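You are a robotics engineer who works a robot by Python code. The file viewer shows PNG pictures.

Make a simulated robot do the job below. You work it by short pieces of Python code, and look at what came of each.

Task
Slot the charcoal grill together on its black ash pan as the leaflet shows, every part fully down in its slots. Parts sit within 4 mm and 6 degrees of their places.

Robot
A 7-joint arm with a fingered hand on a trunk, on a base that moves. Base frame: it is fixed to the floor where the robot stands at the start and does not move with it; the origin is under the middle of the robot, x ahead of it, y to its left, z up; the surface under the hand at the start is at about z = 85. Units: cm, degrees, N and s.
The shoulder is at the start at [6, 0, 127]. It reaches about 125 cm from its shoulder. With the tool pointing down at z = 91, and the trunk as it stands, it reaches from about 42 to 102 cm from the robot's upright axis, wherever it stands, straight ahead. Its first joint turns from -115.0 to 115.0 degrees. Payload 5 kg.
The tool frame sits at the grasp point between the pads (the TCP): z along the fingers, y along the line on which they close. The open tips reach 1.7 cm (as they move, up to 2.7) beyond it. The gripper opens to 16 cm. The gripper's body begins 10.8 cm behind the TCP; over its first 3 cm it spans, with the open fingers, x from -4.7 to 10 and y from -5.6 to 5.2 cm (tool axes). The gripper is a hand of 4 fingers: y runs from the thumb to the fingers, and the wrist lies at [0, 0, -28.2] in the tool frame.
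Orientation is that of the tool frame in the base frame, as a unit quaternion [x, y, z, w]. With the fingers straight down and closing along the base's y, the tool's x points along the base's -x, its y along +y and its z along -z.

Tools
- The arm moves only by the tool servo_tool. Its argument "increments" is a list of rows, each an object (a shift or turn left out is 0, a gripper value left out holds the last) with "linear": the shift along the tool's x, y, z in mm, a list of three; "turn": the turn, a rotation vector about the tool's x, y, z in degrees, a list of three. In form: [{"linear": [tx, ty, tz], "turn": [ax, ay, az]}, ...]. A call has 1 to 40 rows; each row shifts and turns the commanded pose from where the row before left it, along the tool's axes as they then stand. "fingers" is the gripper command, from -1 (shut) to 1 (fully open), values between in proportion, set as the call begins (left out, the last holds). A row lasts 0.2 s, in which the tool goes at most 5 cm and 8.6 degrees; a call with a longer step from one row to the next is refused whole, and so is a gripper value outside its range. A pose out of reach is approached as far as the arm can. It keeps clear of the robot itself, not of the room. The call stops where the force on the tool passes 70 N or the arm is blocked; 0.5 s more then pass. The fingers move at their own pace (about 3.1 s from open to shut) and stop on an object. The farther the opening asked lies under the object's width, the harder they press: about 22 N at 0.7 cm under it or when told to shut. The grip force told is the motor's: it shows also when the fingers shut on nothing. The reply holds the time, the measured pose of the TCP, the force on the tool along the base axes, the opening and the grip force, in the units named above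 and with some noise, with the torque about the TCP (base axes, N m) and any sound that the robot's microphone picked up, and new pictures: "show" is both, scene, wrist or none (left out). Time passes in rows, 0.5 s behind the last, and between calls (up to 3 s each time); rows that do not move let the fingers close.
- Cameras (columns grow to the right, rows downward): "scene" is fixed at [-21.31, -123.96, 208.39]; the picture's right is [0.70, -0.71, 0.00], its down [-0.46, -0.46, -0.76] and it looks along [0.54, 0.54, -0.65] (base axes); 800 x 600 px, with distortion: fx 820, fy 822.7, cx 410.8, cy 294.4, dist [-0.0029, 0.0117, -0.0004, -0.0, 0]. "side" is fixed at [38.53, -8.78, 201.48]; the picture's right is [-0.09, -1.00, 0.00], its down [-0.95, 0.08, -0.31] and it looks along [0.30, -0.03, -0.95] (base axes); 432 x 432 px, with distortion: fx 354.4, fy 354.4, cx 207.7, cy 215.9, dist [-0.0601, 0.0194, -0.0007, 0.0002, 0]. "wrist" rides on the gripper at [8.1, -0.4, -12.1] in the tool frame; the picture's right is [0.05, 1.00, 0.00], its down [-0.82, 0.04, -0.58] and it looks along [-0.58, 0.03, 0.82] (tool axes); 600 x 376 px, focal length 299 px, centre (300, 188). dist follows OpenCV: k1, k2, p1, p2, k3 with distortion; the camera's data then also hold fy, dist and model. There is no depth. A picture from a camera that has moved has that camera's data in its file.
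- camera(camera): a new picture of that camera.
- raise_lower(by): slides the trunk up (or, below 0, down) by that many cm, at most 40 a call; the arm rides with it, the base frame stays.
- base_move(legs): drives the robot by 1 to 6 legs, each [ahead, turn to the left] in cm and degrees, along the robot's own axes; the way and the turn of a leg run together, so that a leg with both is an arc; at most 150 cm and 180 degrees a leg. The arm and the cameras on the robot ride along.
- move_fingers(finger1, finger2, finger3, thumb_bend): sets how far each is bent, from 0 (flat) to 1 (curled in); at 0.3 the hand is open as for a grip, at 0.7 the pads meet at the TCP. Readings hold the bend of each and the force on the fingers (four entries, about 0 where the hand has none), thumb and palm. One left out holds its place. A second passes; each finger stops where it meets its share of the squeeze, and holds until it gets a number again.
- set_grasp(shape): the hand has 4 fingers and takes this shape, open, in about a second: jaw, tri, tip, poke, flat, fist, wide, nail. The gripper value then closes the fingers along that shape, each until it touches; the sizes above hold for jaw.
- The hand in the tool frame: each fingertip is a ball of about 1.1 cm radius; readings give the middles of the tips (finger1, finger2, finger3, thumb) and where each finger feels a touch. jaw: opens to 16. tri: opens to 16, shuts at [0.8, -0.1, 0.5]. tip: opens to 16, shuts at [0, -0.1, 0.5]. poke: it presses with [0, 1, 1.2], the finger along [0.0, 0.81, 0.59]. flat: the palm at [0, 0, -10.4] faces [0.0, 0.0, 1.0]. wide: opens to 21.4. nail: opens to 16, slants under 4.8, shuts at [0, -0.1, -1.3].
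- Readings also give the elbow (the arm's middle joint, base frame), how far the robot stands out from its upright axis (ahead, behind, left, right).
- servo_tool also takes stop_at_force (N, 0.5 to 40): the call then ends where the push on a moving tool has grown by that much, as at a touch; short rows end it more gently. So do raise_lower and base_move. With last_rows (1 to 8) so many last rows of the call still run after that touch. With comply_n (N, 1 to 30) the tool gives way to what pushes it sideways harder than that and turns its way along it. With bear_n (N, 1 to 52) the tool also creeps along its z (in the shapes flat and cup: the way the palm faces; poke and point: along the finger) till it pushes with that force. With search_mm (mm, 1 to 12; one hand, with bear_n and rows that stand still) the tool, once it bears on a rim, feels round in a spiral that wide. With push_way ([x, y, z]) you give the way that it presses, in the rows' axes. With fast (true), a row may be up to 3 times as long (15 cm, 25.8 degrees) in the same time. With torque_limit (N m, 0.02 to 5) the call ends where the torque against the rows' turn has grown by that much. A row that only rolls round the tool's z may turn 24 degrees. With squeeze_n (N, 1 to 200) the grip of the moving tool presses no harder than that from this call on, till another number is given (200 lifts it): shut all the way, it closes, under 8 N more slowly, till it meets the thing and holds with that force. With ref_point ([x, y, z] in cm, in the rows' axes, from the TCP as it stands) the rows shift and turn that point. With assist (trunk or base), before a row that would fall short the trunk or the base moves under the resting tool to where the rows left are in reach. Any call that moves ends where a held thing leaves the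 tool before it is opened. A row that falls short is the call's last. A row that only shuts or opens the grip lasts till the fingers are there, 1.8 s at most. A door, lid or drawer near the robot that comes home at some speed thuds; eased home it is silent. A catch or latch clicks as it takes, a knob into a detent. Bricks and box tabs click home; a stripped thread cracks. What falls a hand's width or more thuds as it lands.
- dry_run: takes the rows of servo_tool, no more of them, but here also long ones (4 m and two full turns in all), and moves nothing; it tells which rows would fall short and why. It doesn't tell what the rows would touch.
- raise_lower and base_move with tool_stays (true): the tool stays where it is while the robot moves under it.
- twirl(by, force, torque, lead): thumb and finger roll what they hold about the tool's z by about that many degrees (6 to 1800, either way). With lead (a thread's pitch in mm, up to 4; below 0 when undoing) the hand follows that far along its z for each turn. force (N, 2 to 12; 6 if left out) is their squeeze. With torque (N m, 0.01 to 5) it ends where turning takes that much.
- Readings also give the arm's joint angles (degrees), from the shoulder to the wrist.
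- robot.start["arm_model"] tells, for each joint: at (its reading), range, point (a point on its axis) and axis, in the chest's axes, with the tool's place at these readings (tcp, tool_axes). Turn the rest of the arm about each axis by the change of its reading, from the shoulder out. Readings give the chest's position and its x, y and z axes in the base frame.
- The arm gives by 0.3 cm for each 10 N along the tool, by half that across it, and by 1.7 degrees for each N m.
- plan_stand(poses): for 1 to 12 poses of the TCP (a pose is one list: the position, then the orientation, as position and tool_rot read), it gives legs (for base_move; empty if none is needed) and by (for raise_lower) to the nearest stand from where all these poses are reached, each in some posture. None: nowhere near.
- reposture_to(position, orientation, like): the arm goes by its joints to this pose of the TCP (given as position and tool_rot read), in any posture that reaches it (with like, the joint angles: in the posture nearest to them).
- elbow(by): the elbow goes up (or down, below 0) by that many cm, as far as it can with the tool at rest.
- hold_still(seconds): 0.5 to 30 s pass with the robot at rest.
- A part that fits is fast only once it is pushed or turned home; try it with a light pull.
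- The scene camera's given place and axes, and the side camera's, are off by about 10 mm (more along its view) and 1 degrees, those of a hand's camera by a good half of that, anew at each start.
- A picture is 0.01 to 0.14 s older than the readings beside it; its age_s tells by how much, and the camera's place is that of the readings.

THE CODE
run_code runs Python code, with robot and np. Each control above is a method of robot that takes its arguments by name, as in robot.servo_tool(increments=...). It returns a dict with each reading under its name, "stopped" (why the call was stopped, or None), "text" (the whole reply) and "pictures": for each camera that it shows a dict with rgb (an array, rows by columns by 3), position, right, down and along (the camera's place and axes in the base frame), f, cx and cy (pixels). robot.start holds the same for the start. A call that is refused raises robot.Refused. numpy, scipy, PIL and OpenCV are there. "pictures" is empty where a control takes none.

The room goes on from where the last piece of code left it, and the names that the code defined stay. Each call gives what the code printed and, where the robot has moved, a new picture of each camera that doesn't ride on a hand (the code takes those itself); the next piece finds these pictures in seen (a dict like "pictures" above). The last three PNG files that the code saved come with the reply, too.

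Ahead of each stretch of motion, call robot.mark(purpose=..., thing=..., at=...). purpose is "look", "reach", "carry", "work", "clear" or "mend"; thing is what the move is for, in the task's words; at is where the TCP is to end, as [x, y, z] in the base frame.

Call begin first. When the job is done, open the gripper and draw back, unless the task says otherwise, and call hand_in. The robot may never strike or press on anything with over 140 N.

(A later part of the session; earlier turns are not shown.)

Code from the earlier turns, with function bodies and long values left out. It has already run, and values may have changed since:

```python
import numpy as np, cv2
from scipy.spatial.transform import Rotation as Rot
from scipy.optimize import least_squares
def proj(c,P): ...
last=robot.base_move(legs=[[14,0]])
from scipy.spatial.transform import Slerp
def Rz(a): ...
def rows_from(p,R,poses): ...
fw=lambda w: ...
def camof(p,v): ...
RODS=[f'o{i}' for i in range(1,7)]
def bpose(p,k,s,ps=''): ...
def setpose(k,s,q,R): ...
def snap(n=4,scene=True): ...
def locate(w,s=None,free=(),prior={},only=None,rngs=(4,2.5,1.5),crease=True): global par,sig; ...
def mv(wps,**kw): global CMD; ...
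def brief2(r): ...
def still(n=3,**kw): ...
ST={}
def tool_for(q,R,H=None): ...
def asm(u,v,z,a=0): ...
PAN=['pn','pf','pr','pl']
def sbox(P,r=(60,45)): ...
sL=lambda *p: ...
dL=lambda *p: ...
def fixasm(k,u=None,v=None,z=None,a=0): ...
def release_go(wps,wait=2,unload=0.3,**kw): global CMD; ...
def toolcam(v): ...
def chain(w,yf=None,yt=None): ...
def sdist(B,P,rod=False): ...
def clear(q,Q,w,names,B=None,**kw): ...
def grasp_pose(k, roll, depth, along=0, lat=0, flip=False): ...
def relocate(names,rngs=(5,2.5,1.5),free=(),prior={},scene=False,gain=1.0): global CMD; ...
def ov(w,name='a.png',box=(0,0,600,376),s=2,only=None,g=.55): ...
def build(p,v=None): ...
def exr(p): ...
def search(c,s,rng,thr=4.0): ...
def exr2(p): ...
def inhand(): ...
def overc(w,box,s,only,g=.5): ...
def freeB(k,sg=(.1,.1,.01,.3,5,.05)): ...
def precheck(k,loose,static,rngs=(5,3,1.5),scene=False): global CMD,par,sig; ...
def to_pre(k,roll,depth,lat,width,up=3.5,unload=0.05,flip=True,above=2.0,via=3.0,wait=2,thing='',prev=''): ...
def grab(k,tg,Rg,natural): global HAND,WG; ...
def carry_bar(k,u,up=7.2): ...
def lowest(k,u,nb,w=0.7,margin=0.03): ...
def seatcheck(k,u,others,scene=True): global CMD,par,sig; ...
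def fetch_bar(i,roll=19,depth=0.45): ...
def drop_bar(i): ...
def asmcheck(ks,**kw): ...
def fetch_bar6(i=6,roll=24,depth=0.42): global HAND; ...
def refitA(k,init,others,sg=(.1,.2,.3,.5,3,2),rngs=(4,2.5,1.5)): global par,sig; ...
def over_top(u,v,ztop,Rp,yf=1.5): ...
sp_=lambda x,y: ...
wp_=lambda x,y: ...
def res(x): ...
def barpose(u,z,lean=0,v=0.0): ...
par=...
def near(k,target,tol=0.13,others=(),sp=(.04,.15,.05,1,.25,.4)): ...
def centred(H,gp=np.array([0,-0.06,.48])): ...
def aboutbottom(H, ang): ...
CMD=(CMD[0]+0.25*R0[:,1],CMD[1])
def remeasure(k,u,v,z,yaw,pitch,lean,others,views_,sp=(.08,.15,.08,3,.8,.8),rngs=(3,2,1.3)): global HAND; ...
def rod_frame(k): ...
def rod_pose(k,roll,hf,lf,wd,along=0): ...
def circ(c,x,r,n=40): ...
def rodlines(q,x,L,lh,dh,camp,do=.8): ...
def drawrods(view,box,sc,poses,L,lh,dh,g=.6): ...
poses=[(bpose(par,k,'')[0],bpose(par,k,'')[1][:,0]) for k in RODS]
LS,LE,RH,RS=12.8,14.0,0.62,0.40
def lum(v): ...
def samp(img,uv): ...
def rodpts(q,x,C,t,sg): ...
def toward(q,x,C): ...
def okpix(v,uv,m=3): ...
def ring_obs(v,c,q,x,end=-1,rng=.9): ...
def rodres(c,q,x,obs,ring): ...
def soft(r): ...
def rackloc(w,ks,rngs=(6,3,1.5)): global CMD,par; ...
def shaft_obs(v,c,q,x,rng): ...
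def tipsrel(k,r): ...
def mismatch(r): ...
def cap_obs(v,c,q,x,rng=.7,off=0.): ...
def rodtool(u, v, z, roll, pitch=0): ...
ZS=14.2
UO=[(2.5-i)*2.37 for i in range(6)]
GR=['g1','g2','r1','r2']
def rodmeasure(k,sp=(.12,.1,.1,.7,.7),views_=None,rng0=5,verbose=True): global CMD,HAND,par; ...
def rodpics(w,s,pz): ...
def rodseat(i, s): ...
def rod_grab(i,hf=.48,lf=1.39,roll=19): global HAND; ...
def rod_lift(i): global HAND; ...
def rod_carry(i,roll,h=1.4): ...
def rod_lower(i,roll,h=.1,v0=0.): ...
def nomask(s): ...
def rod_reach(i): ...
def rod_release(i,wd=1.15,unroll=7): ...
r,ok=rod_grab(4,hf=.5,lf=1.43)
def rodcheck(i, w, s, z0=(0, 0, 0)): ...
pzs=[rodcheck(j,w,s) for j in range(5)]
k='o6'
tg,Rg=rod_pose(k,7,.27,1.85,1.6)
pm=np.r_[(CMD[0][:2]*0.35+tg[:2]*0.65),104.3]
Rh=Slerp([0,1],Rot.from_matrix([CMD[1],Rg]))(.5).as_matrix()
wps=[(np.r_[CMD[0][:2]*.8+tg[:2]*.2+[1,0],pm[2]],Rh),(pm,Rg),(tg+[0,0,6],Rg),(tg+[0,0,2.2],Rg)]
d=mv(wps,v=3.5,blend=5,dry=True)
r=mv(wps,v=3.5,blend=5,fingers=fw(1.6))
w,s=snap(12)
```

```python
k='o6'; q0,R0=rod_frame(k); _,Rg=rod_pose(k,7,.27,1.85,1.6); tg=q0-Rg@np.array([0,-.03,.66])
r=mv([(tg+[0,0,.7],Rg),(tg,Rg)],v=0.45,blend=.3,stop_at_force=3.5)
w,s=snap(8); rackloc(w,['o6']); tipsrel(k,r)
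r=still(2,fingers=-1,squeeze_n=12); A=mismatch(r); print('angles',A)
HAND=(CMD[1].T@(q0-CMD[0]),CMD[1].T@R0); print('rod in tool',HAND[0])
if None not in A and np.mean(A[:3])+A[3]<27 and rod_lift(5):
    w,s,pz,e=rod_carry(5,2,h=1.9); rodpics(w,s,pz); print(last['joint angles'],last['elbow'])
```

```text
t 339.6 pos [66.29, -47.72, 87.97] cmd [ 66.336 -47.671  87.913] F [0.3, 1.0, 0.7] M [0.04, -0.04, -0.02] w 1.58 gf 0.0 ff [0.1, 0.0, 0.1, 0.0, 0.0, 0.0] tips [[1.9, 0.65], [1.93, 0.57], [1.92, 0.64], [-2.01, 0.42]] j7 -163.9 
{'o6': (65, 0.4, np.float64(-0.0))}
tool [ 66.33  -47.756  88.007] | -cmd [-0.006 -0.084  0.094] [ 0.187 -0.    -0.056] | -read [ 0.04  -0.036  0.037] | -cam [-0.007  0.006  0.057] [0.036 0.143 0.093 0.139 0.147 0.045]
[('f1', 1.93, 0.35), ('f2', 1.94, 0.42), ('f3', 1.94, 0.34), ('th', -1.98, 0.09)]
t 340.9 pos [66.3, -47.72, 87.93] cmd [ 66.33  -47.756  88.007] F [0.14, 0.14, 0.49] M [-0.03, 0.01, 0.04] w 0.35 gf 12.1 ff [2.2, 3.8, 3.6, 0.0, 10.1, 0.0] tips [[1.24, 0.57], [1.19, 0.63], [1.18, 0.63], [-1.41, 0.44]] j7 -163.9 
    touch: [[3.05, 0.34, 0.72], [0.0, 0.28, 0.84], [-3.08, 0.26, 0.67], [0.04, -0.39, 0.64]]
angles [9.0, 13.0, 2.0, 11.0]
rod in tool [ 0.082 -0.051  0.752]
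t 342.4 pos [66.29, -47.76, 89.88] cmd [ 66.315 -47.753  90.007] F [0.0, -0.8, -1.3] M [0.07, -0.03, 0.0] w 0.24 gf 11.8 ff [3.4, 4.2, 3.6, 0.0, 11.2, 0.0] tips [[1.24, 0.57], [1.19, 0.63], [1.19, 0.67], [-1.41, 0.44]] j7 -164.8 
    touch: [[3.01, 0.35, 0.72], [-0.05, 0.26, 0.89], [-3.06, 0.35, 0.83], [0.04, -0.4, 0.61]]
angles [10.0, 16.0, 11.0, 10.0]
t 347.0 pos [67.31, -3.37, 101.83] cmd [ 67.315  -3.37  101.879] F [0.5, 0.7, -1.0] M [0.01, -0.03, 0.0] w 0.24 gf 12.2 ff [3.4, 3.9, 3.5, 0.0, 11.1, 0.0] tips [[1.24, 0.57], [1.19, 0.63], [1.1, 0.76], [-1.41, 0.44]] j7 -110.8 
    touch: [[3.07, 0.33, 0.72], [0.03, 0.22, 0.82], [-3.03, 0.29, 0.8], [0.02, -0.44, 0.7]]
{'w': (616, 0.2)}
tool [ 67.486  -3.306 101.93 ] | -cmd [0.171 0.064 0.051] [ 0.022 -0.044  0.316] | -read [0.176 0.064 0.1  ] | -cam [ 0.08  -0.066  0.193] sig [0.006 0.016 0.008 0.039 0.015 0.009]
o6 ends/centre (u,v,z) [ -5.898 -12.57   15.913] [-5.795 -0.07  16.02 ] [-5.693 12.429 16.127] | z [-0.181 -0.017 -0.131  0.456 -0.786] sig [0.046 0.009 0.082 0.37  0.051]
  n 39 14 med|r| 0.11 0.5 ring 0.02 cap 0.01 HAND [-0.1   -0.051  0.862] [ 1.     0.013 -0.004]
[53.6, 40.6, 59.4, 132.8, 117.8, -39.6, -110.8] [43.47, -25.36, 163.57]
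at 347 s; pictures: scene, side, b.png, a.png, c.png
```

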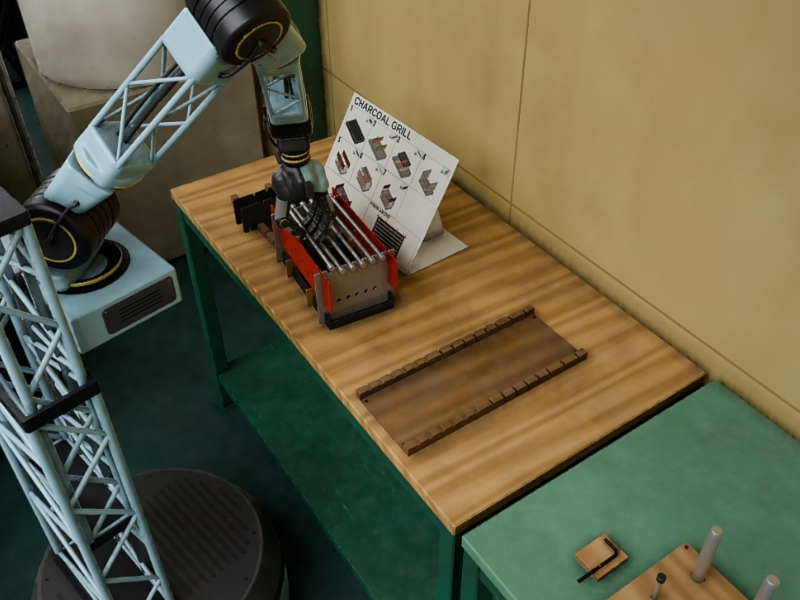

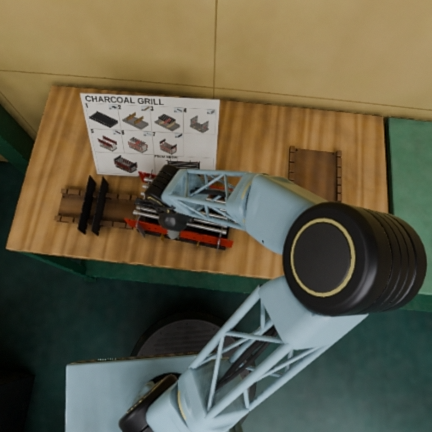

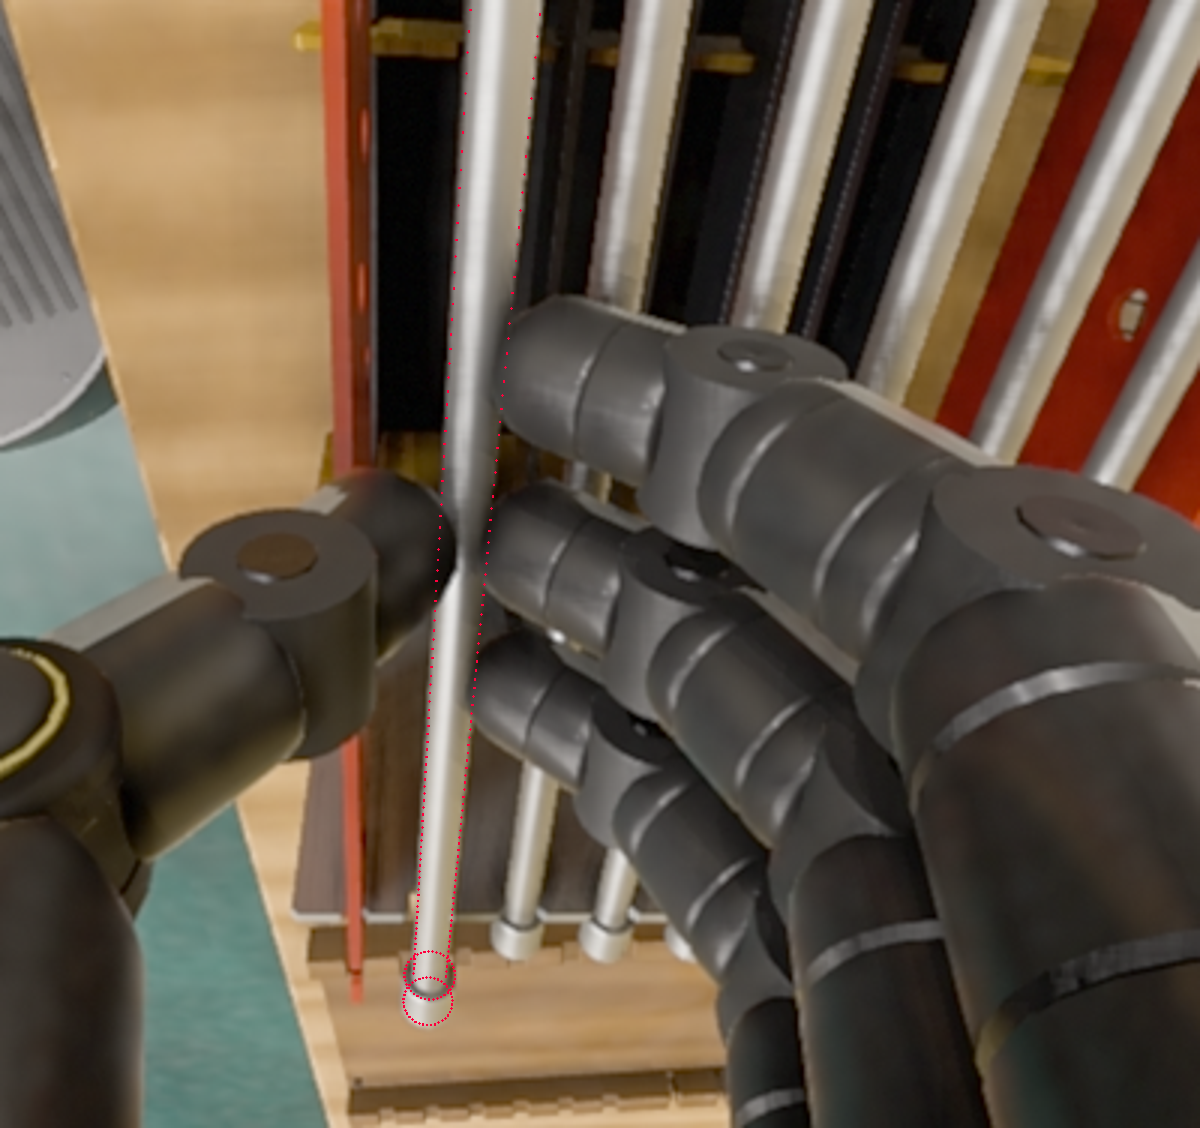

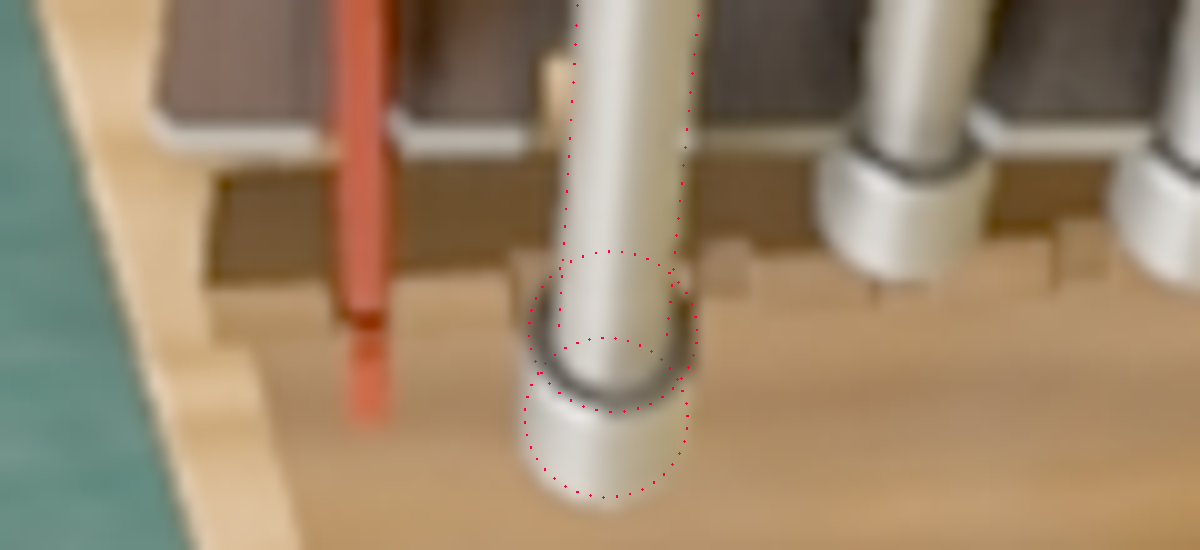

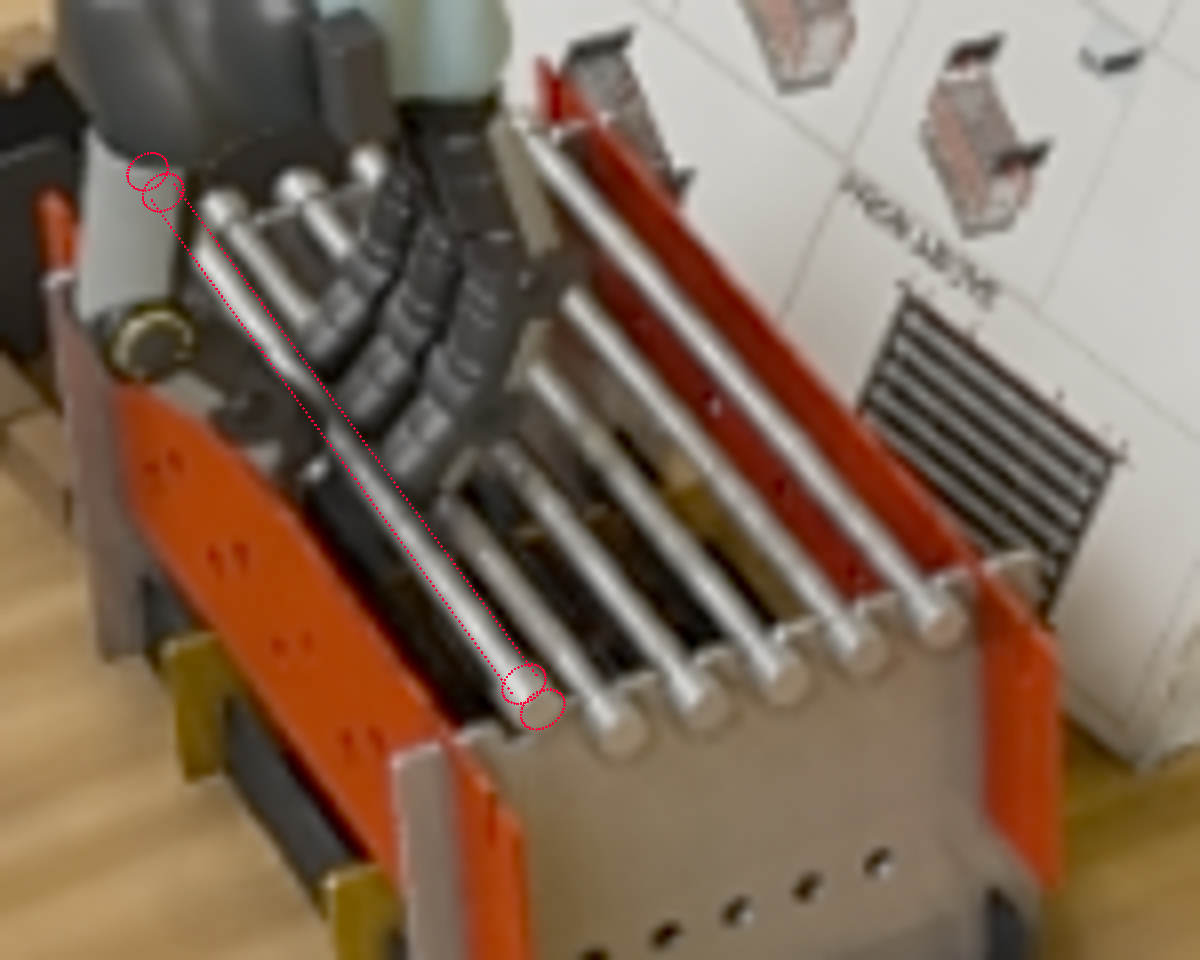

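```python
p1,R1=rodtool(UO[5],0,ZS+1.45,2); p2,R2=rodtool(UO[5],0,ZS+.65,2)
r=mv([(p1,R1),(p2,R2)],v=0.18,blend=.2,stop_at_force=2.0)
w,s,pz,e=rodmeasure('o6',sp=(.06,.08,.08,.5,.5),rng0=3); rodpics(w,s,pz)
```

```text
t 348.7 pos [67.38, -3.3, 101.18] cmd [ 67.399  -3.265 101.267] F [1.2, -1.1, 0.0] M [-0.04, -0.02, 0.01] w 0.24 gf 12.0 ff [3.6, 4.1, 3.7, 0.0, 13.4, 0.0] tips [[1.24, 0.57], [1.19, 0.63], [1.1, 0.76], [-1.41, 0.44]] j7 -109.8 STOP stopped in row 6: the force on the tool changed by as much as was asked; the commanded pose now lies on the row's line, as far along as the tool got
    touch: [[2.98, 0.4, 0.7], [0.06, 0.3, 0.78], [-3.03, 0.29, 0.79], [0.13, -0.62, 0.77]]
{'w': (627, 0.19)}
tool [ 67.436  -3.223 101.299] | -cmd [0.037 0.042 0.032] [-0.039  0.095  0.077] | -read [0.056 0.077 0.119] | -cam [ 0.018  0.007 -0.055] sig [0.005 0.016 0.008 0.039 0.014 0.009]
o6 ends/centre (u,v,z) [ -5.984 -12.535  15.35 ] [-5.864 -0.036 15.344] [-5.745 12.464 15.337] | z [-0.025  0.006 -0.046 -0.124 -0.035] sig [0.039 0.007 0.064 0.293 0.047]
  n 39 14 med|r| 0.1 0.4 ring 0.02 cap -0.02 HAND [-0.125 -0.047  0.908] [ 1.     0.013 -0.002]
at 349 s; pictures: scene, side, b.png, a.png, c.png
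```

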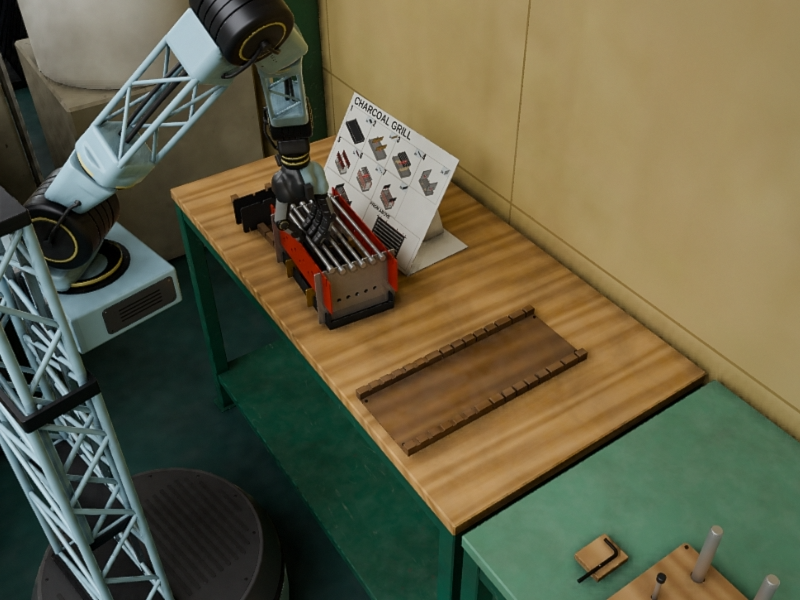

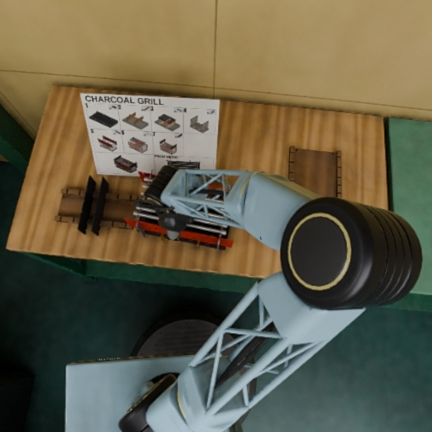

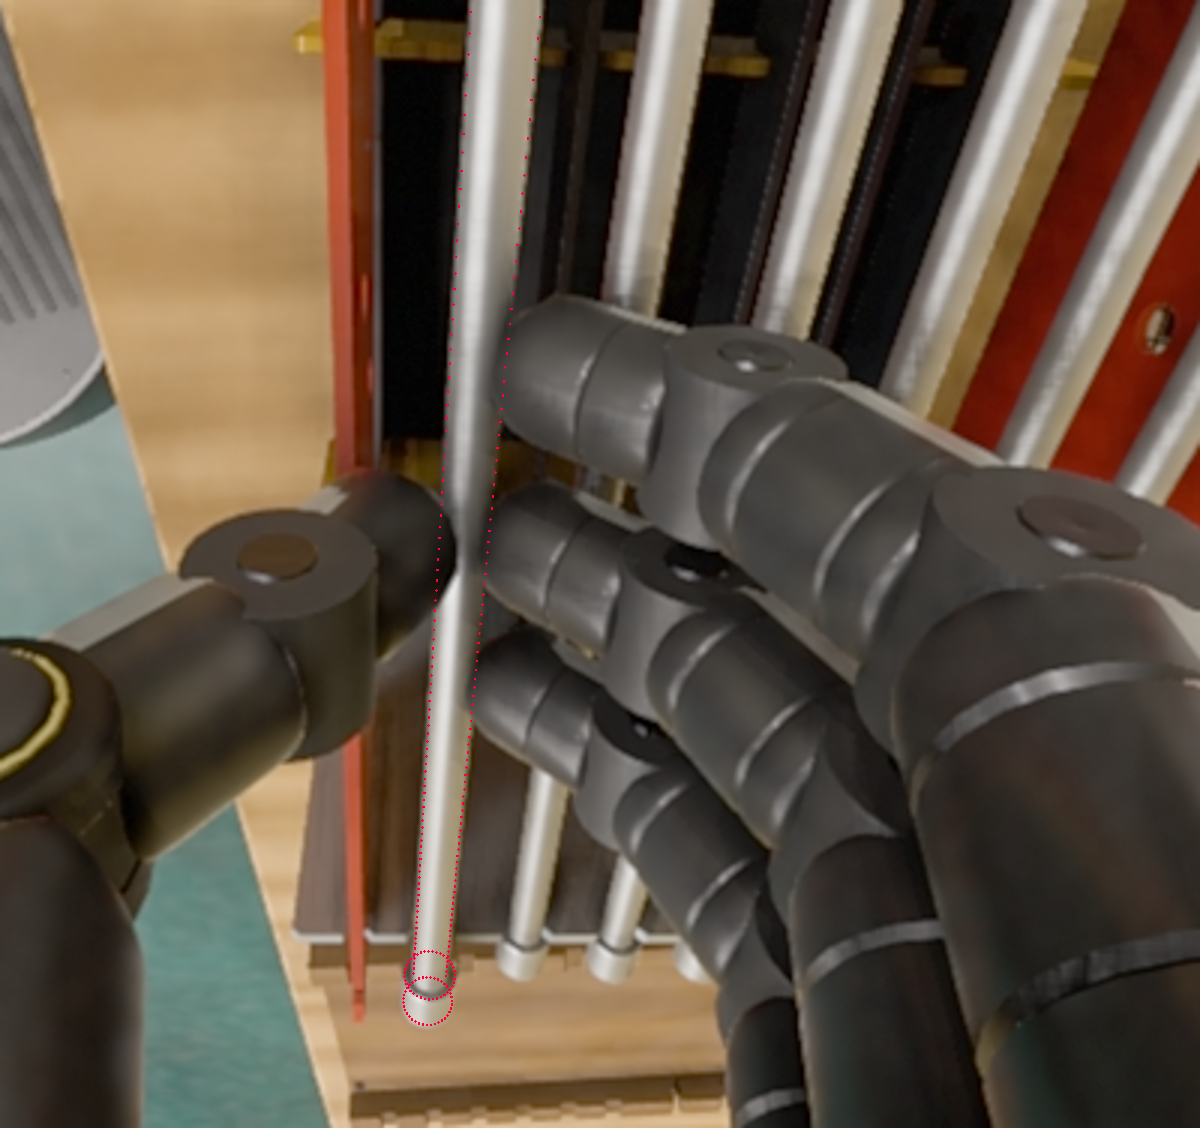

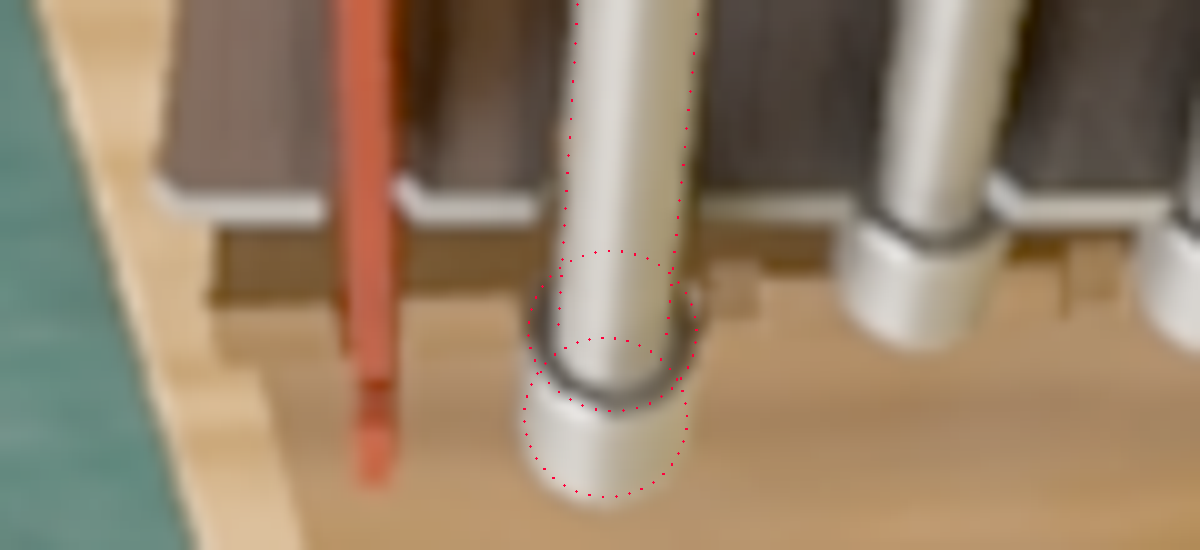

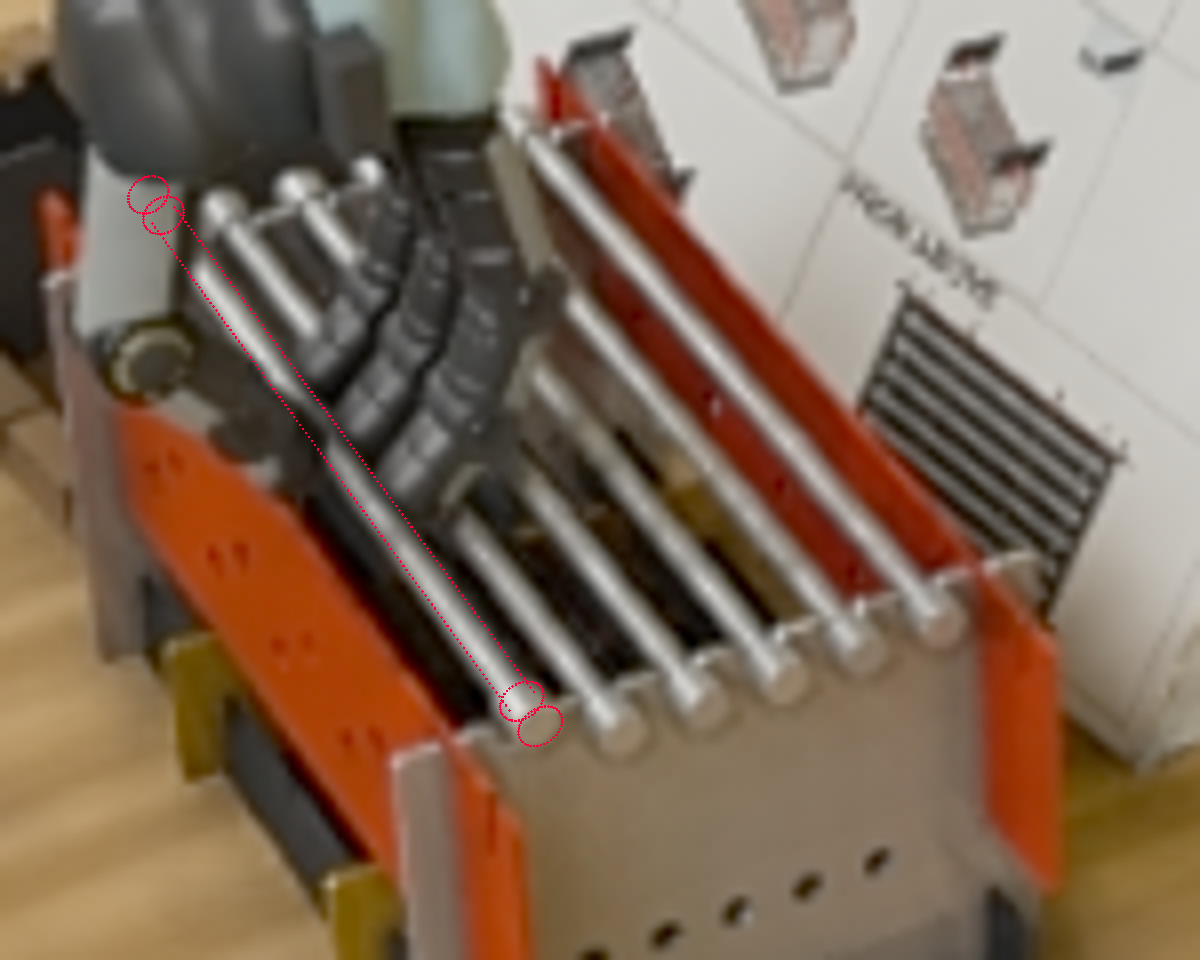

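```python
p2,R2=rodtool(UO[5]+.03,0,ZS+1.0,-3)
r=mv([(p2,R2)],v=0.15,w=2.5,stop_at_force=3.0)
w,s,pz,e=rodmeasure('o6',sp=(.04,.08,.05,.4,.5),rng0=3)
if np.abs(e[:,0]-UO[5]).max()<.2 and abs(e[1,1])<.11:
    p0,R0_=CMD; robot.mark(purpose='clear',thing='sixth grate rod',at=[float(x) for x in p0+[0,0,3.2]])
    r=release_go([(p0+[0,0,3.2],R0_)],wait=4,unload=0.0,fingers=fw(1.0),v=1.2); print(r['text'][-300:], [l for l in r['text'].split('\n') if 'sound' in l])
    ST['o6']='A'; setpose('o6','A',[UO[5],0,ZS],Rz(90))
    w,s=snap(12)
    locate(w,None,[],{},PAN+GR+['y1','y2','F'],(4,2.5,1.5))
    pzs=[rodcheck(j,w,s) for j in range(6)]
    drawrods(s,(265,180,415,300),8,pzs[5:],28.0,1.2,1.24).save('/tmp/c.png')
    drawrods(w,(150,0,550,376),3,pzs[5:],28.0,1.2,1.24).save('/tmp/b.png')
    drawrods(w,(230,255,380,330),8,[],28.0,1.2,1.24).save('/tmp/a.png')
```

```text
t 349.4 pos [67.37, -3.23, 101.1] cmd [ 67.489  -3.201 101.151] F [2.7, -0.6, 0.0] M [0.01, -0.01, -0.05] w 0.24 gf 11.9 ff [4.0, 4.4, 4.0, 0.0, 15.3, 0.0] tips [[1.24, 0.57], [1.19, 0.63], [1.1, 0.76], [-1.41, 0.44]] j7 -115.9 
    touch: [[2.92, 0.46, 0.71], [-0.01, 0.34, 0.79], [-3.0, 0.29, 0.76], [0.14, -0.71, 0.72]]
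{'w': (630, 0.2)}
tool [ 67.505  -3.19  101.156] | -cmd [0.016 0.011 0.006] [-0.282 -0.385  0.416] | -read [0.135 0.04  0.056] | -cam [-0.036  0.064  0.026] sig [0.005 0.016 0.009 0.04  0.015 0.009]
o6 ends/centre (u,v,z) [ -5.771 -12.497  15.23 ] [-5.862  0.002 15.183] [-5.953 12.502 15.136] | z [-0.01   0.013 -0.022 -0.054  0.001] sig [0.031 0.005 0.043 0.212 0.042]
  n 39 14 med|r| 0.11 0.4 ring 0.02 cap -0.03 HAND [-0.135 -0.033  0.929] [ 1.     0.013 -0.001]
t 352.3 pos [67.38, -3.21, 104.23] cmd [ 67.505  -3.19  104.356] F [-0.3, 0.0, 0.5] M [-0.02, 0.01, -0.03] w 0.87 gf 0.1 ff [0.0, 0.0, 0.0, 0.0, 0.1, 0.0] tips [[1.61, 0.74], [1.67, 0.72], [1.57, 0.67], [-1.84, 0.36]] j7 -118.6 
05, 162.9]
joints allow a turn about the tool's z of: [320.0, -70.0]
trunk travel left (down, up): [-62.6, 36.4]
robot x, y, heading: [13.92, 0.15, -0.2]
stands out: [61.4, 31.0, 35.0, 35.9]
chest position: [14.06, -0.01, 127.06]
chest axes: [[1.0, 0.0, -0.0002], [0.0, 1.0, 0.0], [0.0002, 0.0, 1.0]] []
{'w': (595, 0.2)}
tool [ 67.428  -3.134 104.331] | -cmd [-0.077  0.056 -0.026] [-0.033  0.044  0.02 ] | -read [0.048 0.076 0.101] | -cam [ 0.069 -0.064  0.02 ] sig [0.008 0.021 0.007 0.046 0.02  0.011]
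o1 above seat (-v,+v), v shift, du [ 0.11  0.08 -0.11 -0.01 -0.01] sig [0.08 0.06 0.16] 22 41 False
o2 above seat (-v,+v), v shift, du [ 0.04  0.16 -0.04 -0.   -0.  ] sig [0.09 0.07 0.16] 19 33 False
o3 above seat (-v,+v), v shift, du [-0.14  0.1   0.01  0.    0.  ] sig [0.1  0.1  0.17] 16 28 False
o4 above seat (-v,+v), v shift, du [-0.08  0.14 -0.08 -0.01  0.02] sig [0.05 0.14 0.06] 14 26 True
o5 above seat (-v,+v), v shift, du [-0.09 -0.35 -0.01  0.02  0.06] sig [0.05 0.19 0.06] 20 26 True
o6 above seat (-v,+v), v shift, du [-0.09 -0.57  0.01 -0.02  0.01] sig [0.05 0.13 0.06] 62 33 True
at 352 s; pictures: scene, side, c.png, b.png, a.png
```

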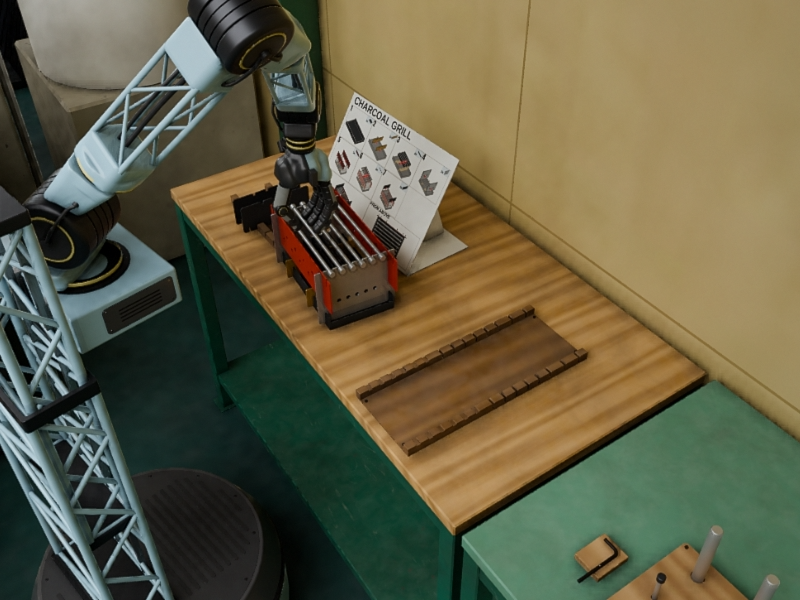

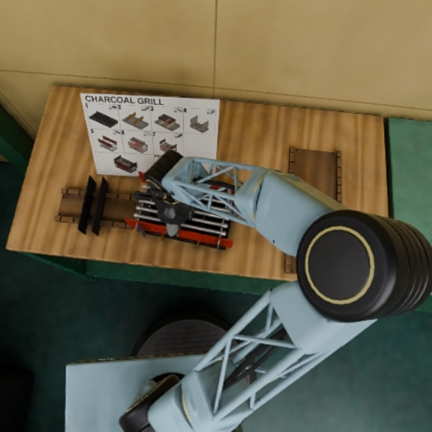

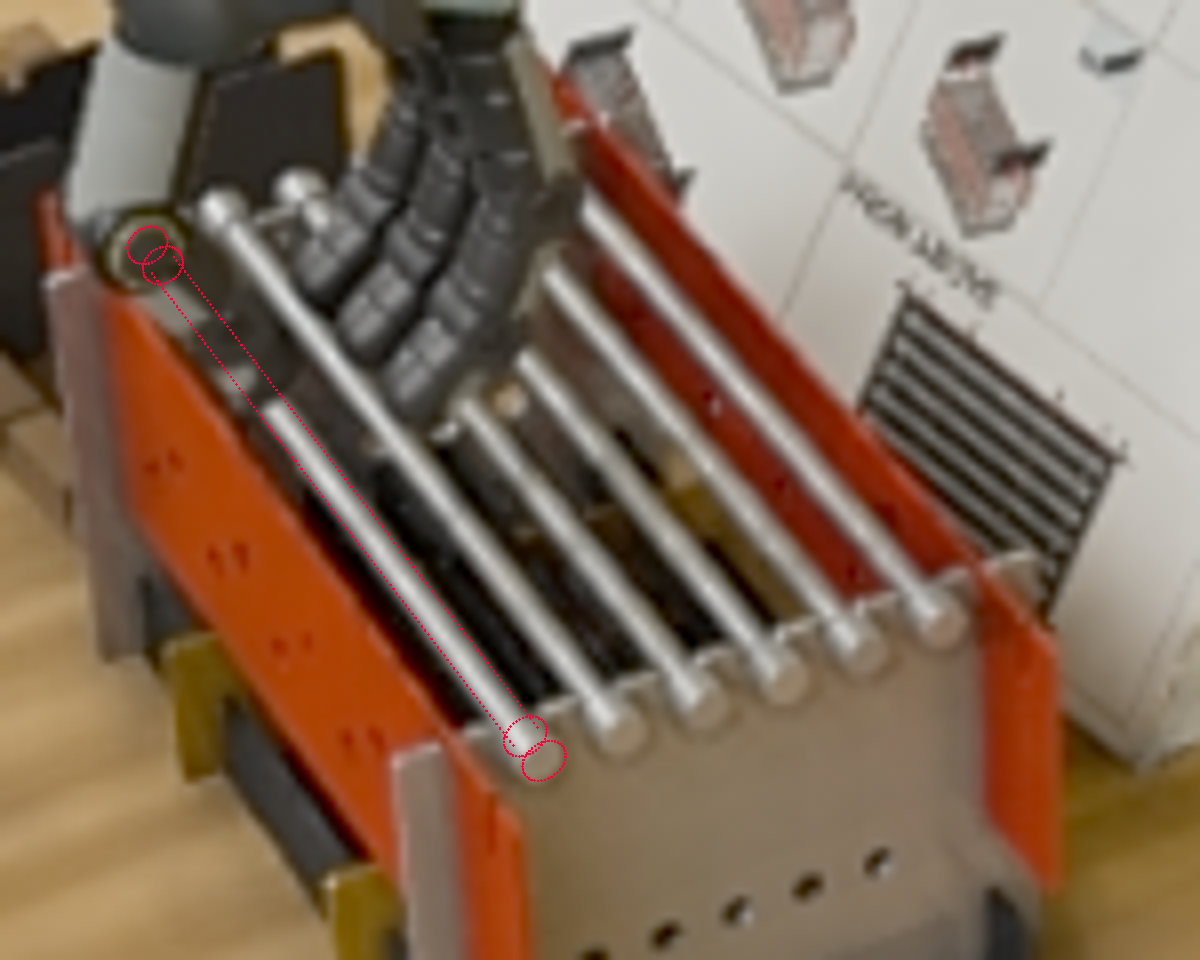

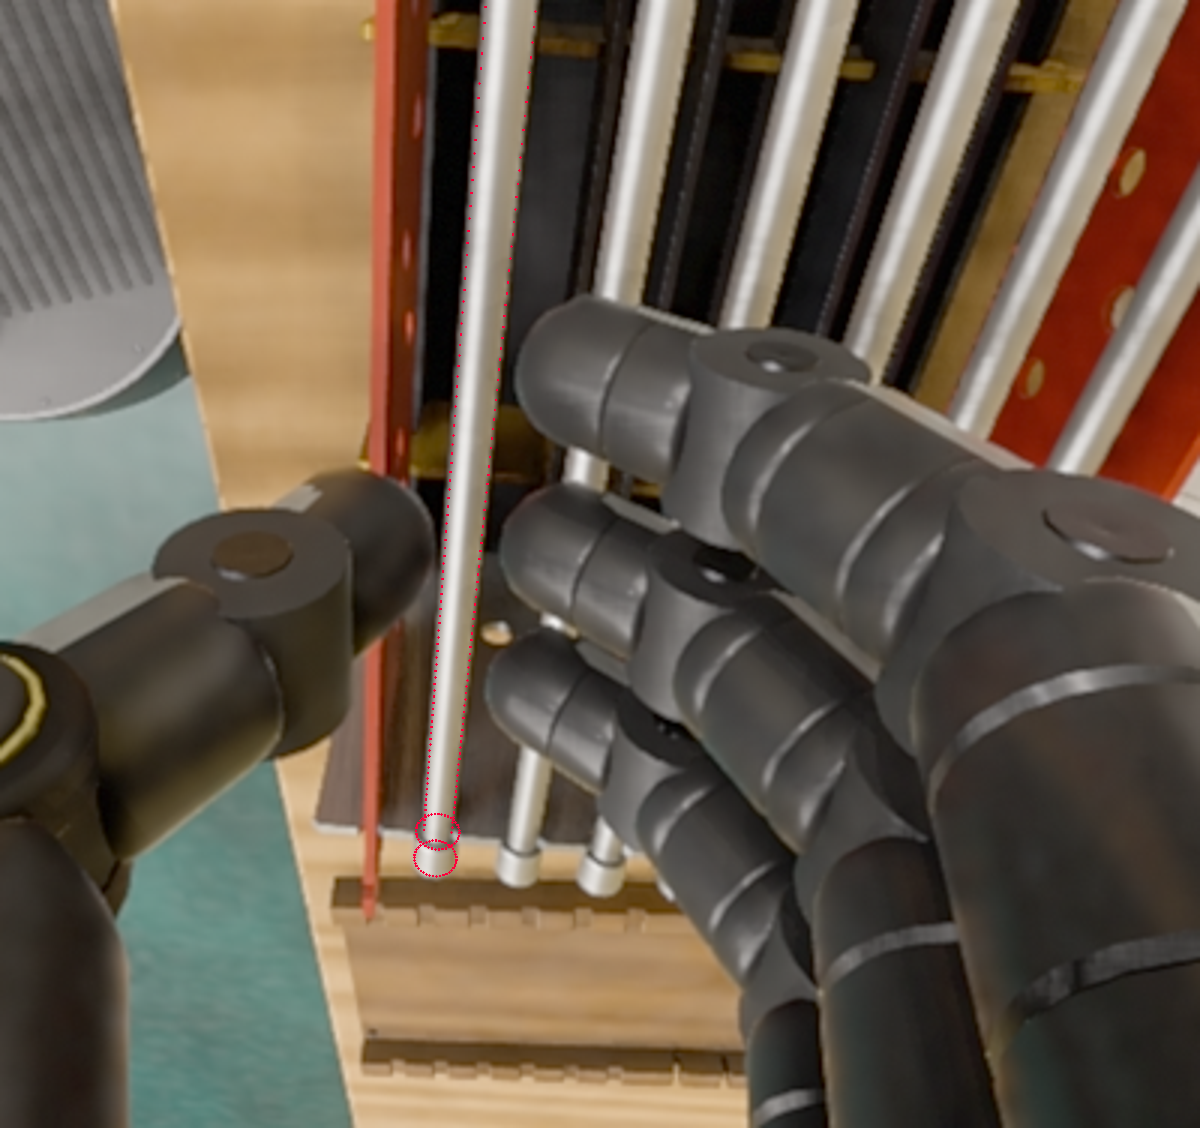

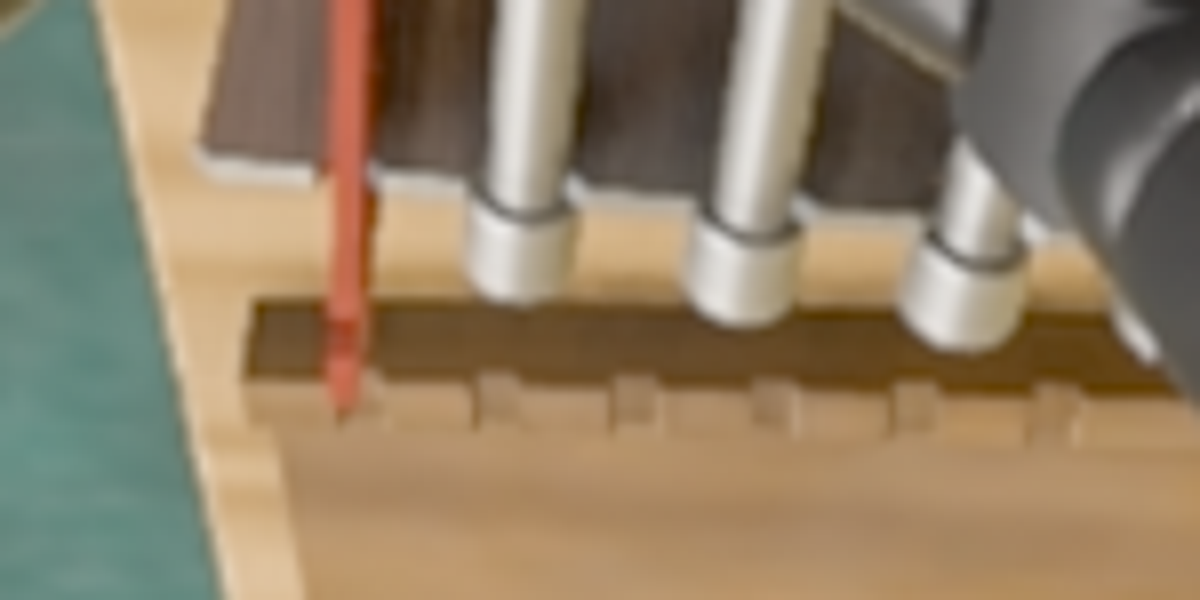

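```python
print(last['joint angles'])
for k,flip in [('h2',True),('h1',False)]:
    tg,Rg=grasp_pose(k,9,1.3,lat=0,flip=flip)
    print(k,flip,tg,Rg[:,0],Rg[:,1],clear(tg,Rg,1.3,['h1','h2','g2','r1','r2','F']))
    H=(Rg.T@(bpose(par,k,'')[0]-tg),Rg.T@bpose(par,k,'')[1])
    pm=np.r_[CMD[0][:2]*.25+tg[:2]*.75,CMD[0][2]+.5]
    wps=[(pm,Rg),(tg+[0,0,7],Rg),(tg,Rg),(tg+[0,0,16],Rg),tool_for(*asm(0,-15.08,16.3,0),H),tool_for(*asm(0,-15.08,10.6,0),H)]
    rows=rows_from(CMD[0],CMD[1],wps)
    print(robot.dry_run(increments=rows)['text'][:330])
```

```text
[56.4, 42.2, 64.3, 129.5, 125.8, -47.2, -118.6]
h2 True [79.256 27.858 92.188] [ 0.983 -0.186  0.   ] [-0.184 -0.97   0.156] {'h1': (0.14, 'f3@1.0'), 'h2': (0.49, 'f1@0.0'), 'g2': (9, ''), 'r1': (9, ''), 'r2': (9, ''), 'F': (9, '')}
every row is in reach
fingertips at the last pose, as now bent (base frame): [[70.8, -21.9, 101.6], [67.9, -21.1, 101.6], [65.1, -20.1, 101.6], [68.9, -17.8, 101.4]]
h1 False [78.398 23.306 92.188] [-0.983  0.186  0.   ] [0.184 0.97  0.156] {'h1': (0.49, 'f1@0.0'), 'h2': (0.14, 'f3@1.0'), 'g2': (8.33, 'th@2.0'), 'r1': (9, ''), 'r2': (6.46, 'th@2.0'), 'F': (9, '')}
would fall short: row 1, 2, 3, 4, 5, 6 (row 1: joint 7 at its end (1 is at the shoulder); short by 2.5 cm and 11.0 degrees; another posture of the arm reaches the last pose; with assist the robot looks for a place from which the rows are in reach)
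fingertips at the last pose, as now bent (base frame): [[66.0, -17.1, 101.6], [68.
at 352 s; pictures: scene, side
```

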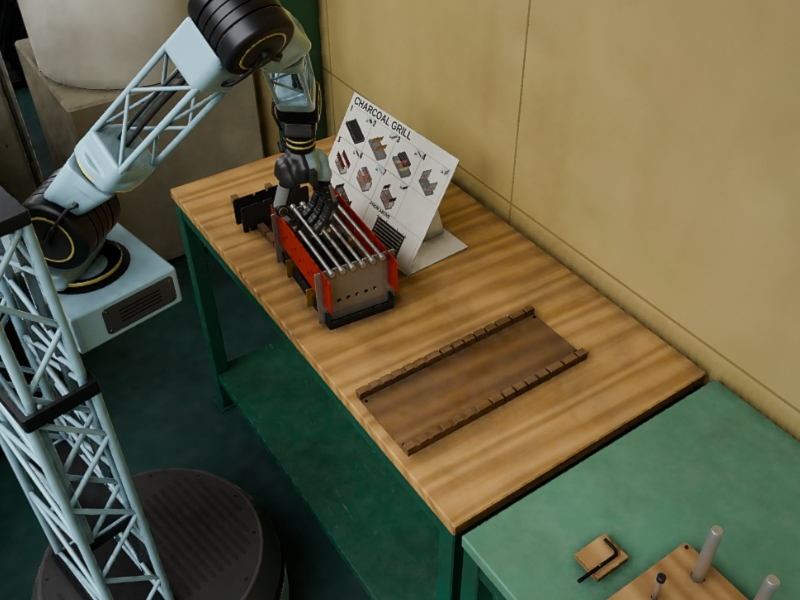

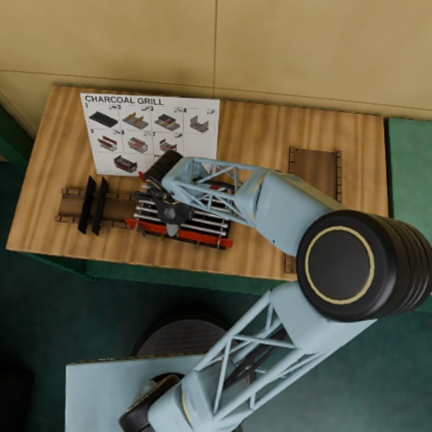

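```python
tg,Rg=grasp_pose('h2',9,1.25,lat=0,flip=True)
robot.mark(purpose='reach',thing='first black handle',at=[float(x) for x in tg])
pm=np.r_[CMD[0][:2]*.2+tg[:2]*.8,CMD[0][2]+.7]
wps=[(pm,Rg),(tg+[0,0,8],Rg),(tg+[0,0,3.6],Rg)]
d=mv(wps,v=3.5,blend=4,dry=True); assert 'every row' in d['text'],d['text']
r=mv(wps,v=3.5,blend=4); print(r['joint angles'],r['elbow'])
w,s=snap(12)
print(w['read'][0],w['camread'][0],w['cmd'][0])
ov(w,'a.png',(0,0,600,376),2,['h1','h2','g2','r1','r2'])
pzs=[rodseat(j,nomask(s)) for j in range(6)]
drawrods(s,(265,180,415,300),8,[],28.0,1.2,1.24).save('/tmp/c.png')
```

```text
t 356.4 pos [79.06, 27.79, 95.63] cmd [79.256 27.858 95.838] F [0.3, 0.2, 1.1] M [-0.03, 0.03, 0.04] w 0.9 gf 0.1 ff [0.1, 0.0, 0.0, 0.1, 0.1, 0.1] tips [[1.61, 0.74], [1.67, 0.72], [1.57, 0.67], [-1.84, 0.36]] j7 -16.4 
[-2.5, 51.4, 35.5, 100.5, 134.4, -50.9, -16.4] [61.09, 4.19, 155.31]
[79.06 27.79 95.63] [79.031 27.884 95.634] [79.256 27.858 95.838]
o1 above seat (-v end,+v end), v shift [ 0.04 -0.05 -0.09] 49 0.02
o2 above seat (-v end,+v end), v shift [-0.02 -0.04 -0.1 ] 49 0.02
o3 above seat (-v end,+v end), v shift [-0.12 -0.12 -0.09] 49 0.01
o4 above seat (-v end,+v end), v shift [-0.08 -0.15 -0.13] 49 0.02
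o5 above seat (-v end,+v end), v shift [-0.21 -0.2   0.14] 49 0.03
o6 above seat (-v end,+v end), v shift [-0.28 -0.31  0.25] 49 0.05
at 356 s; pictures: scene, side, a.png, c.png
```

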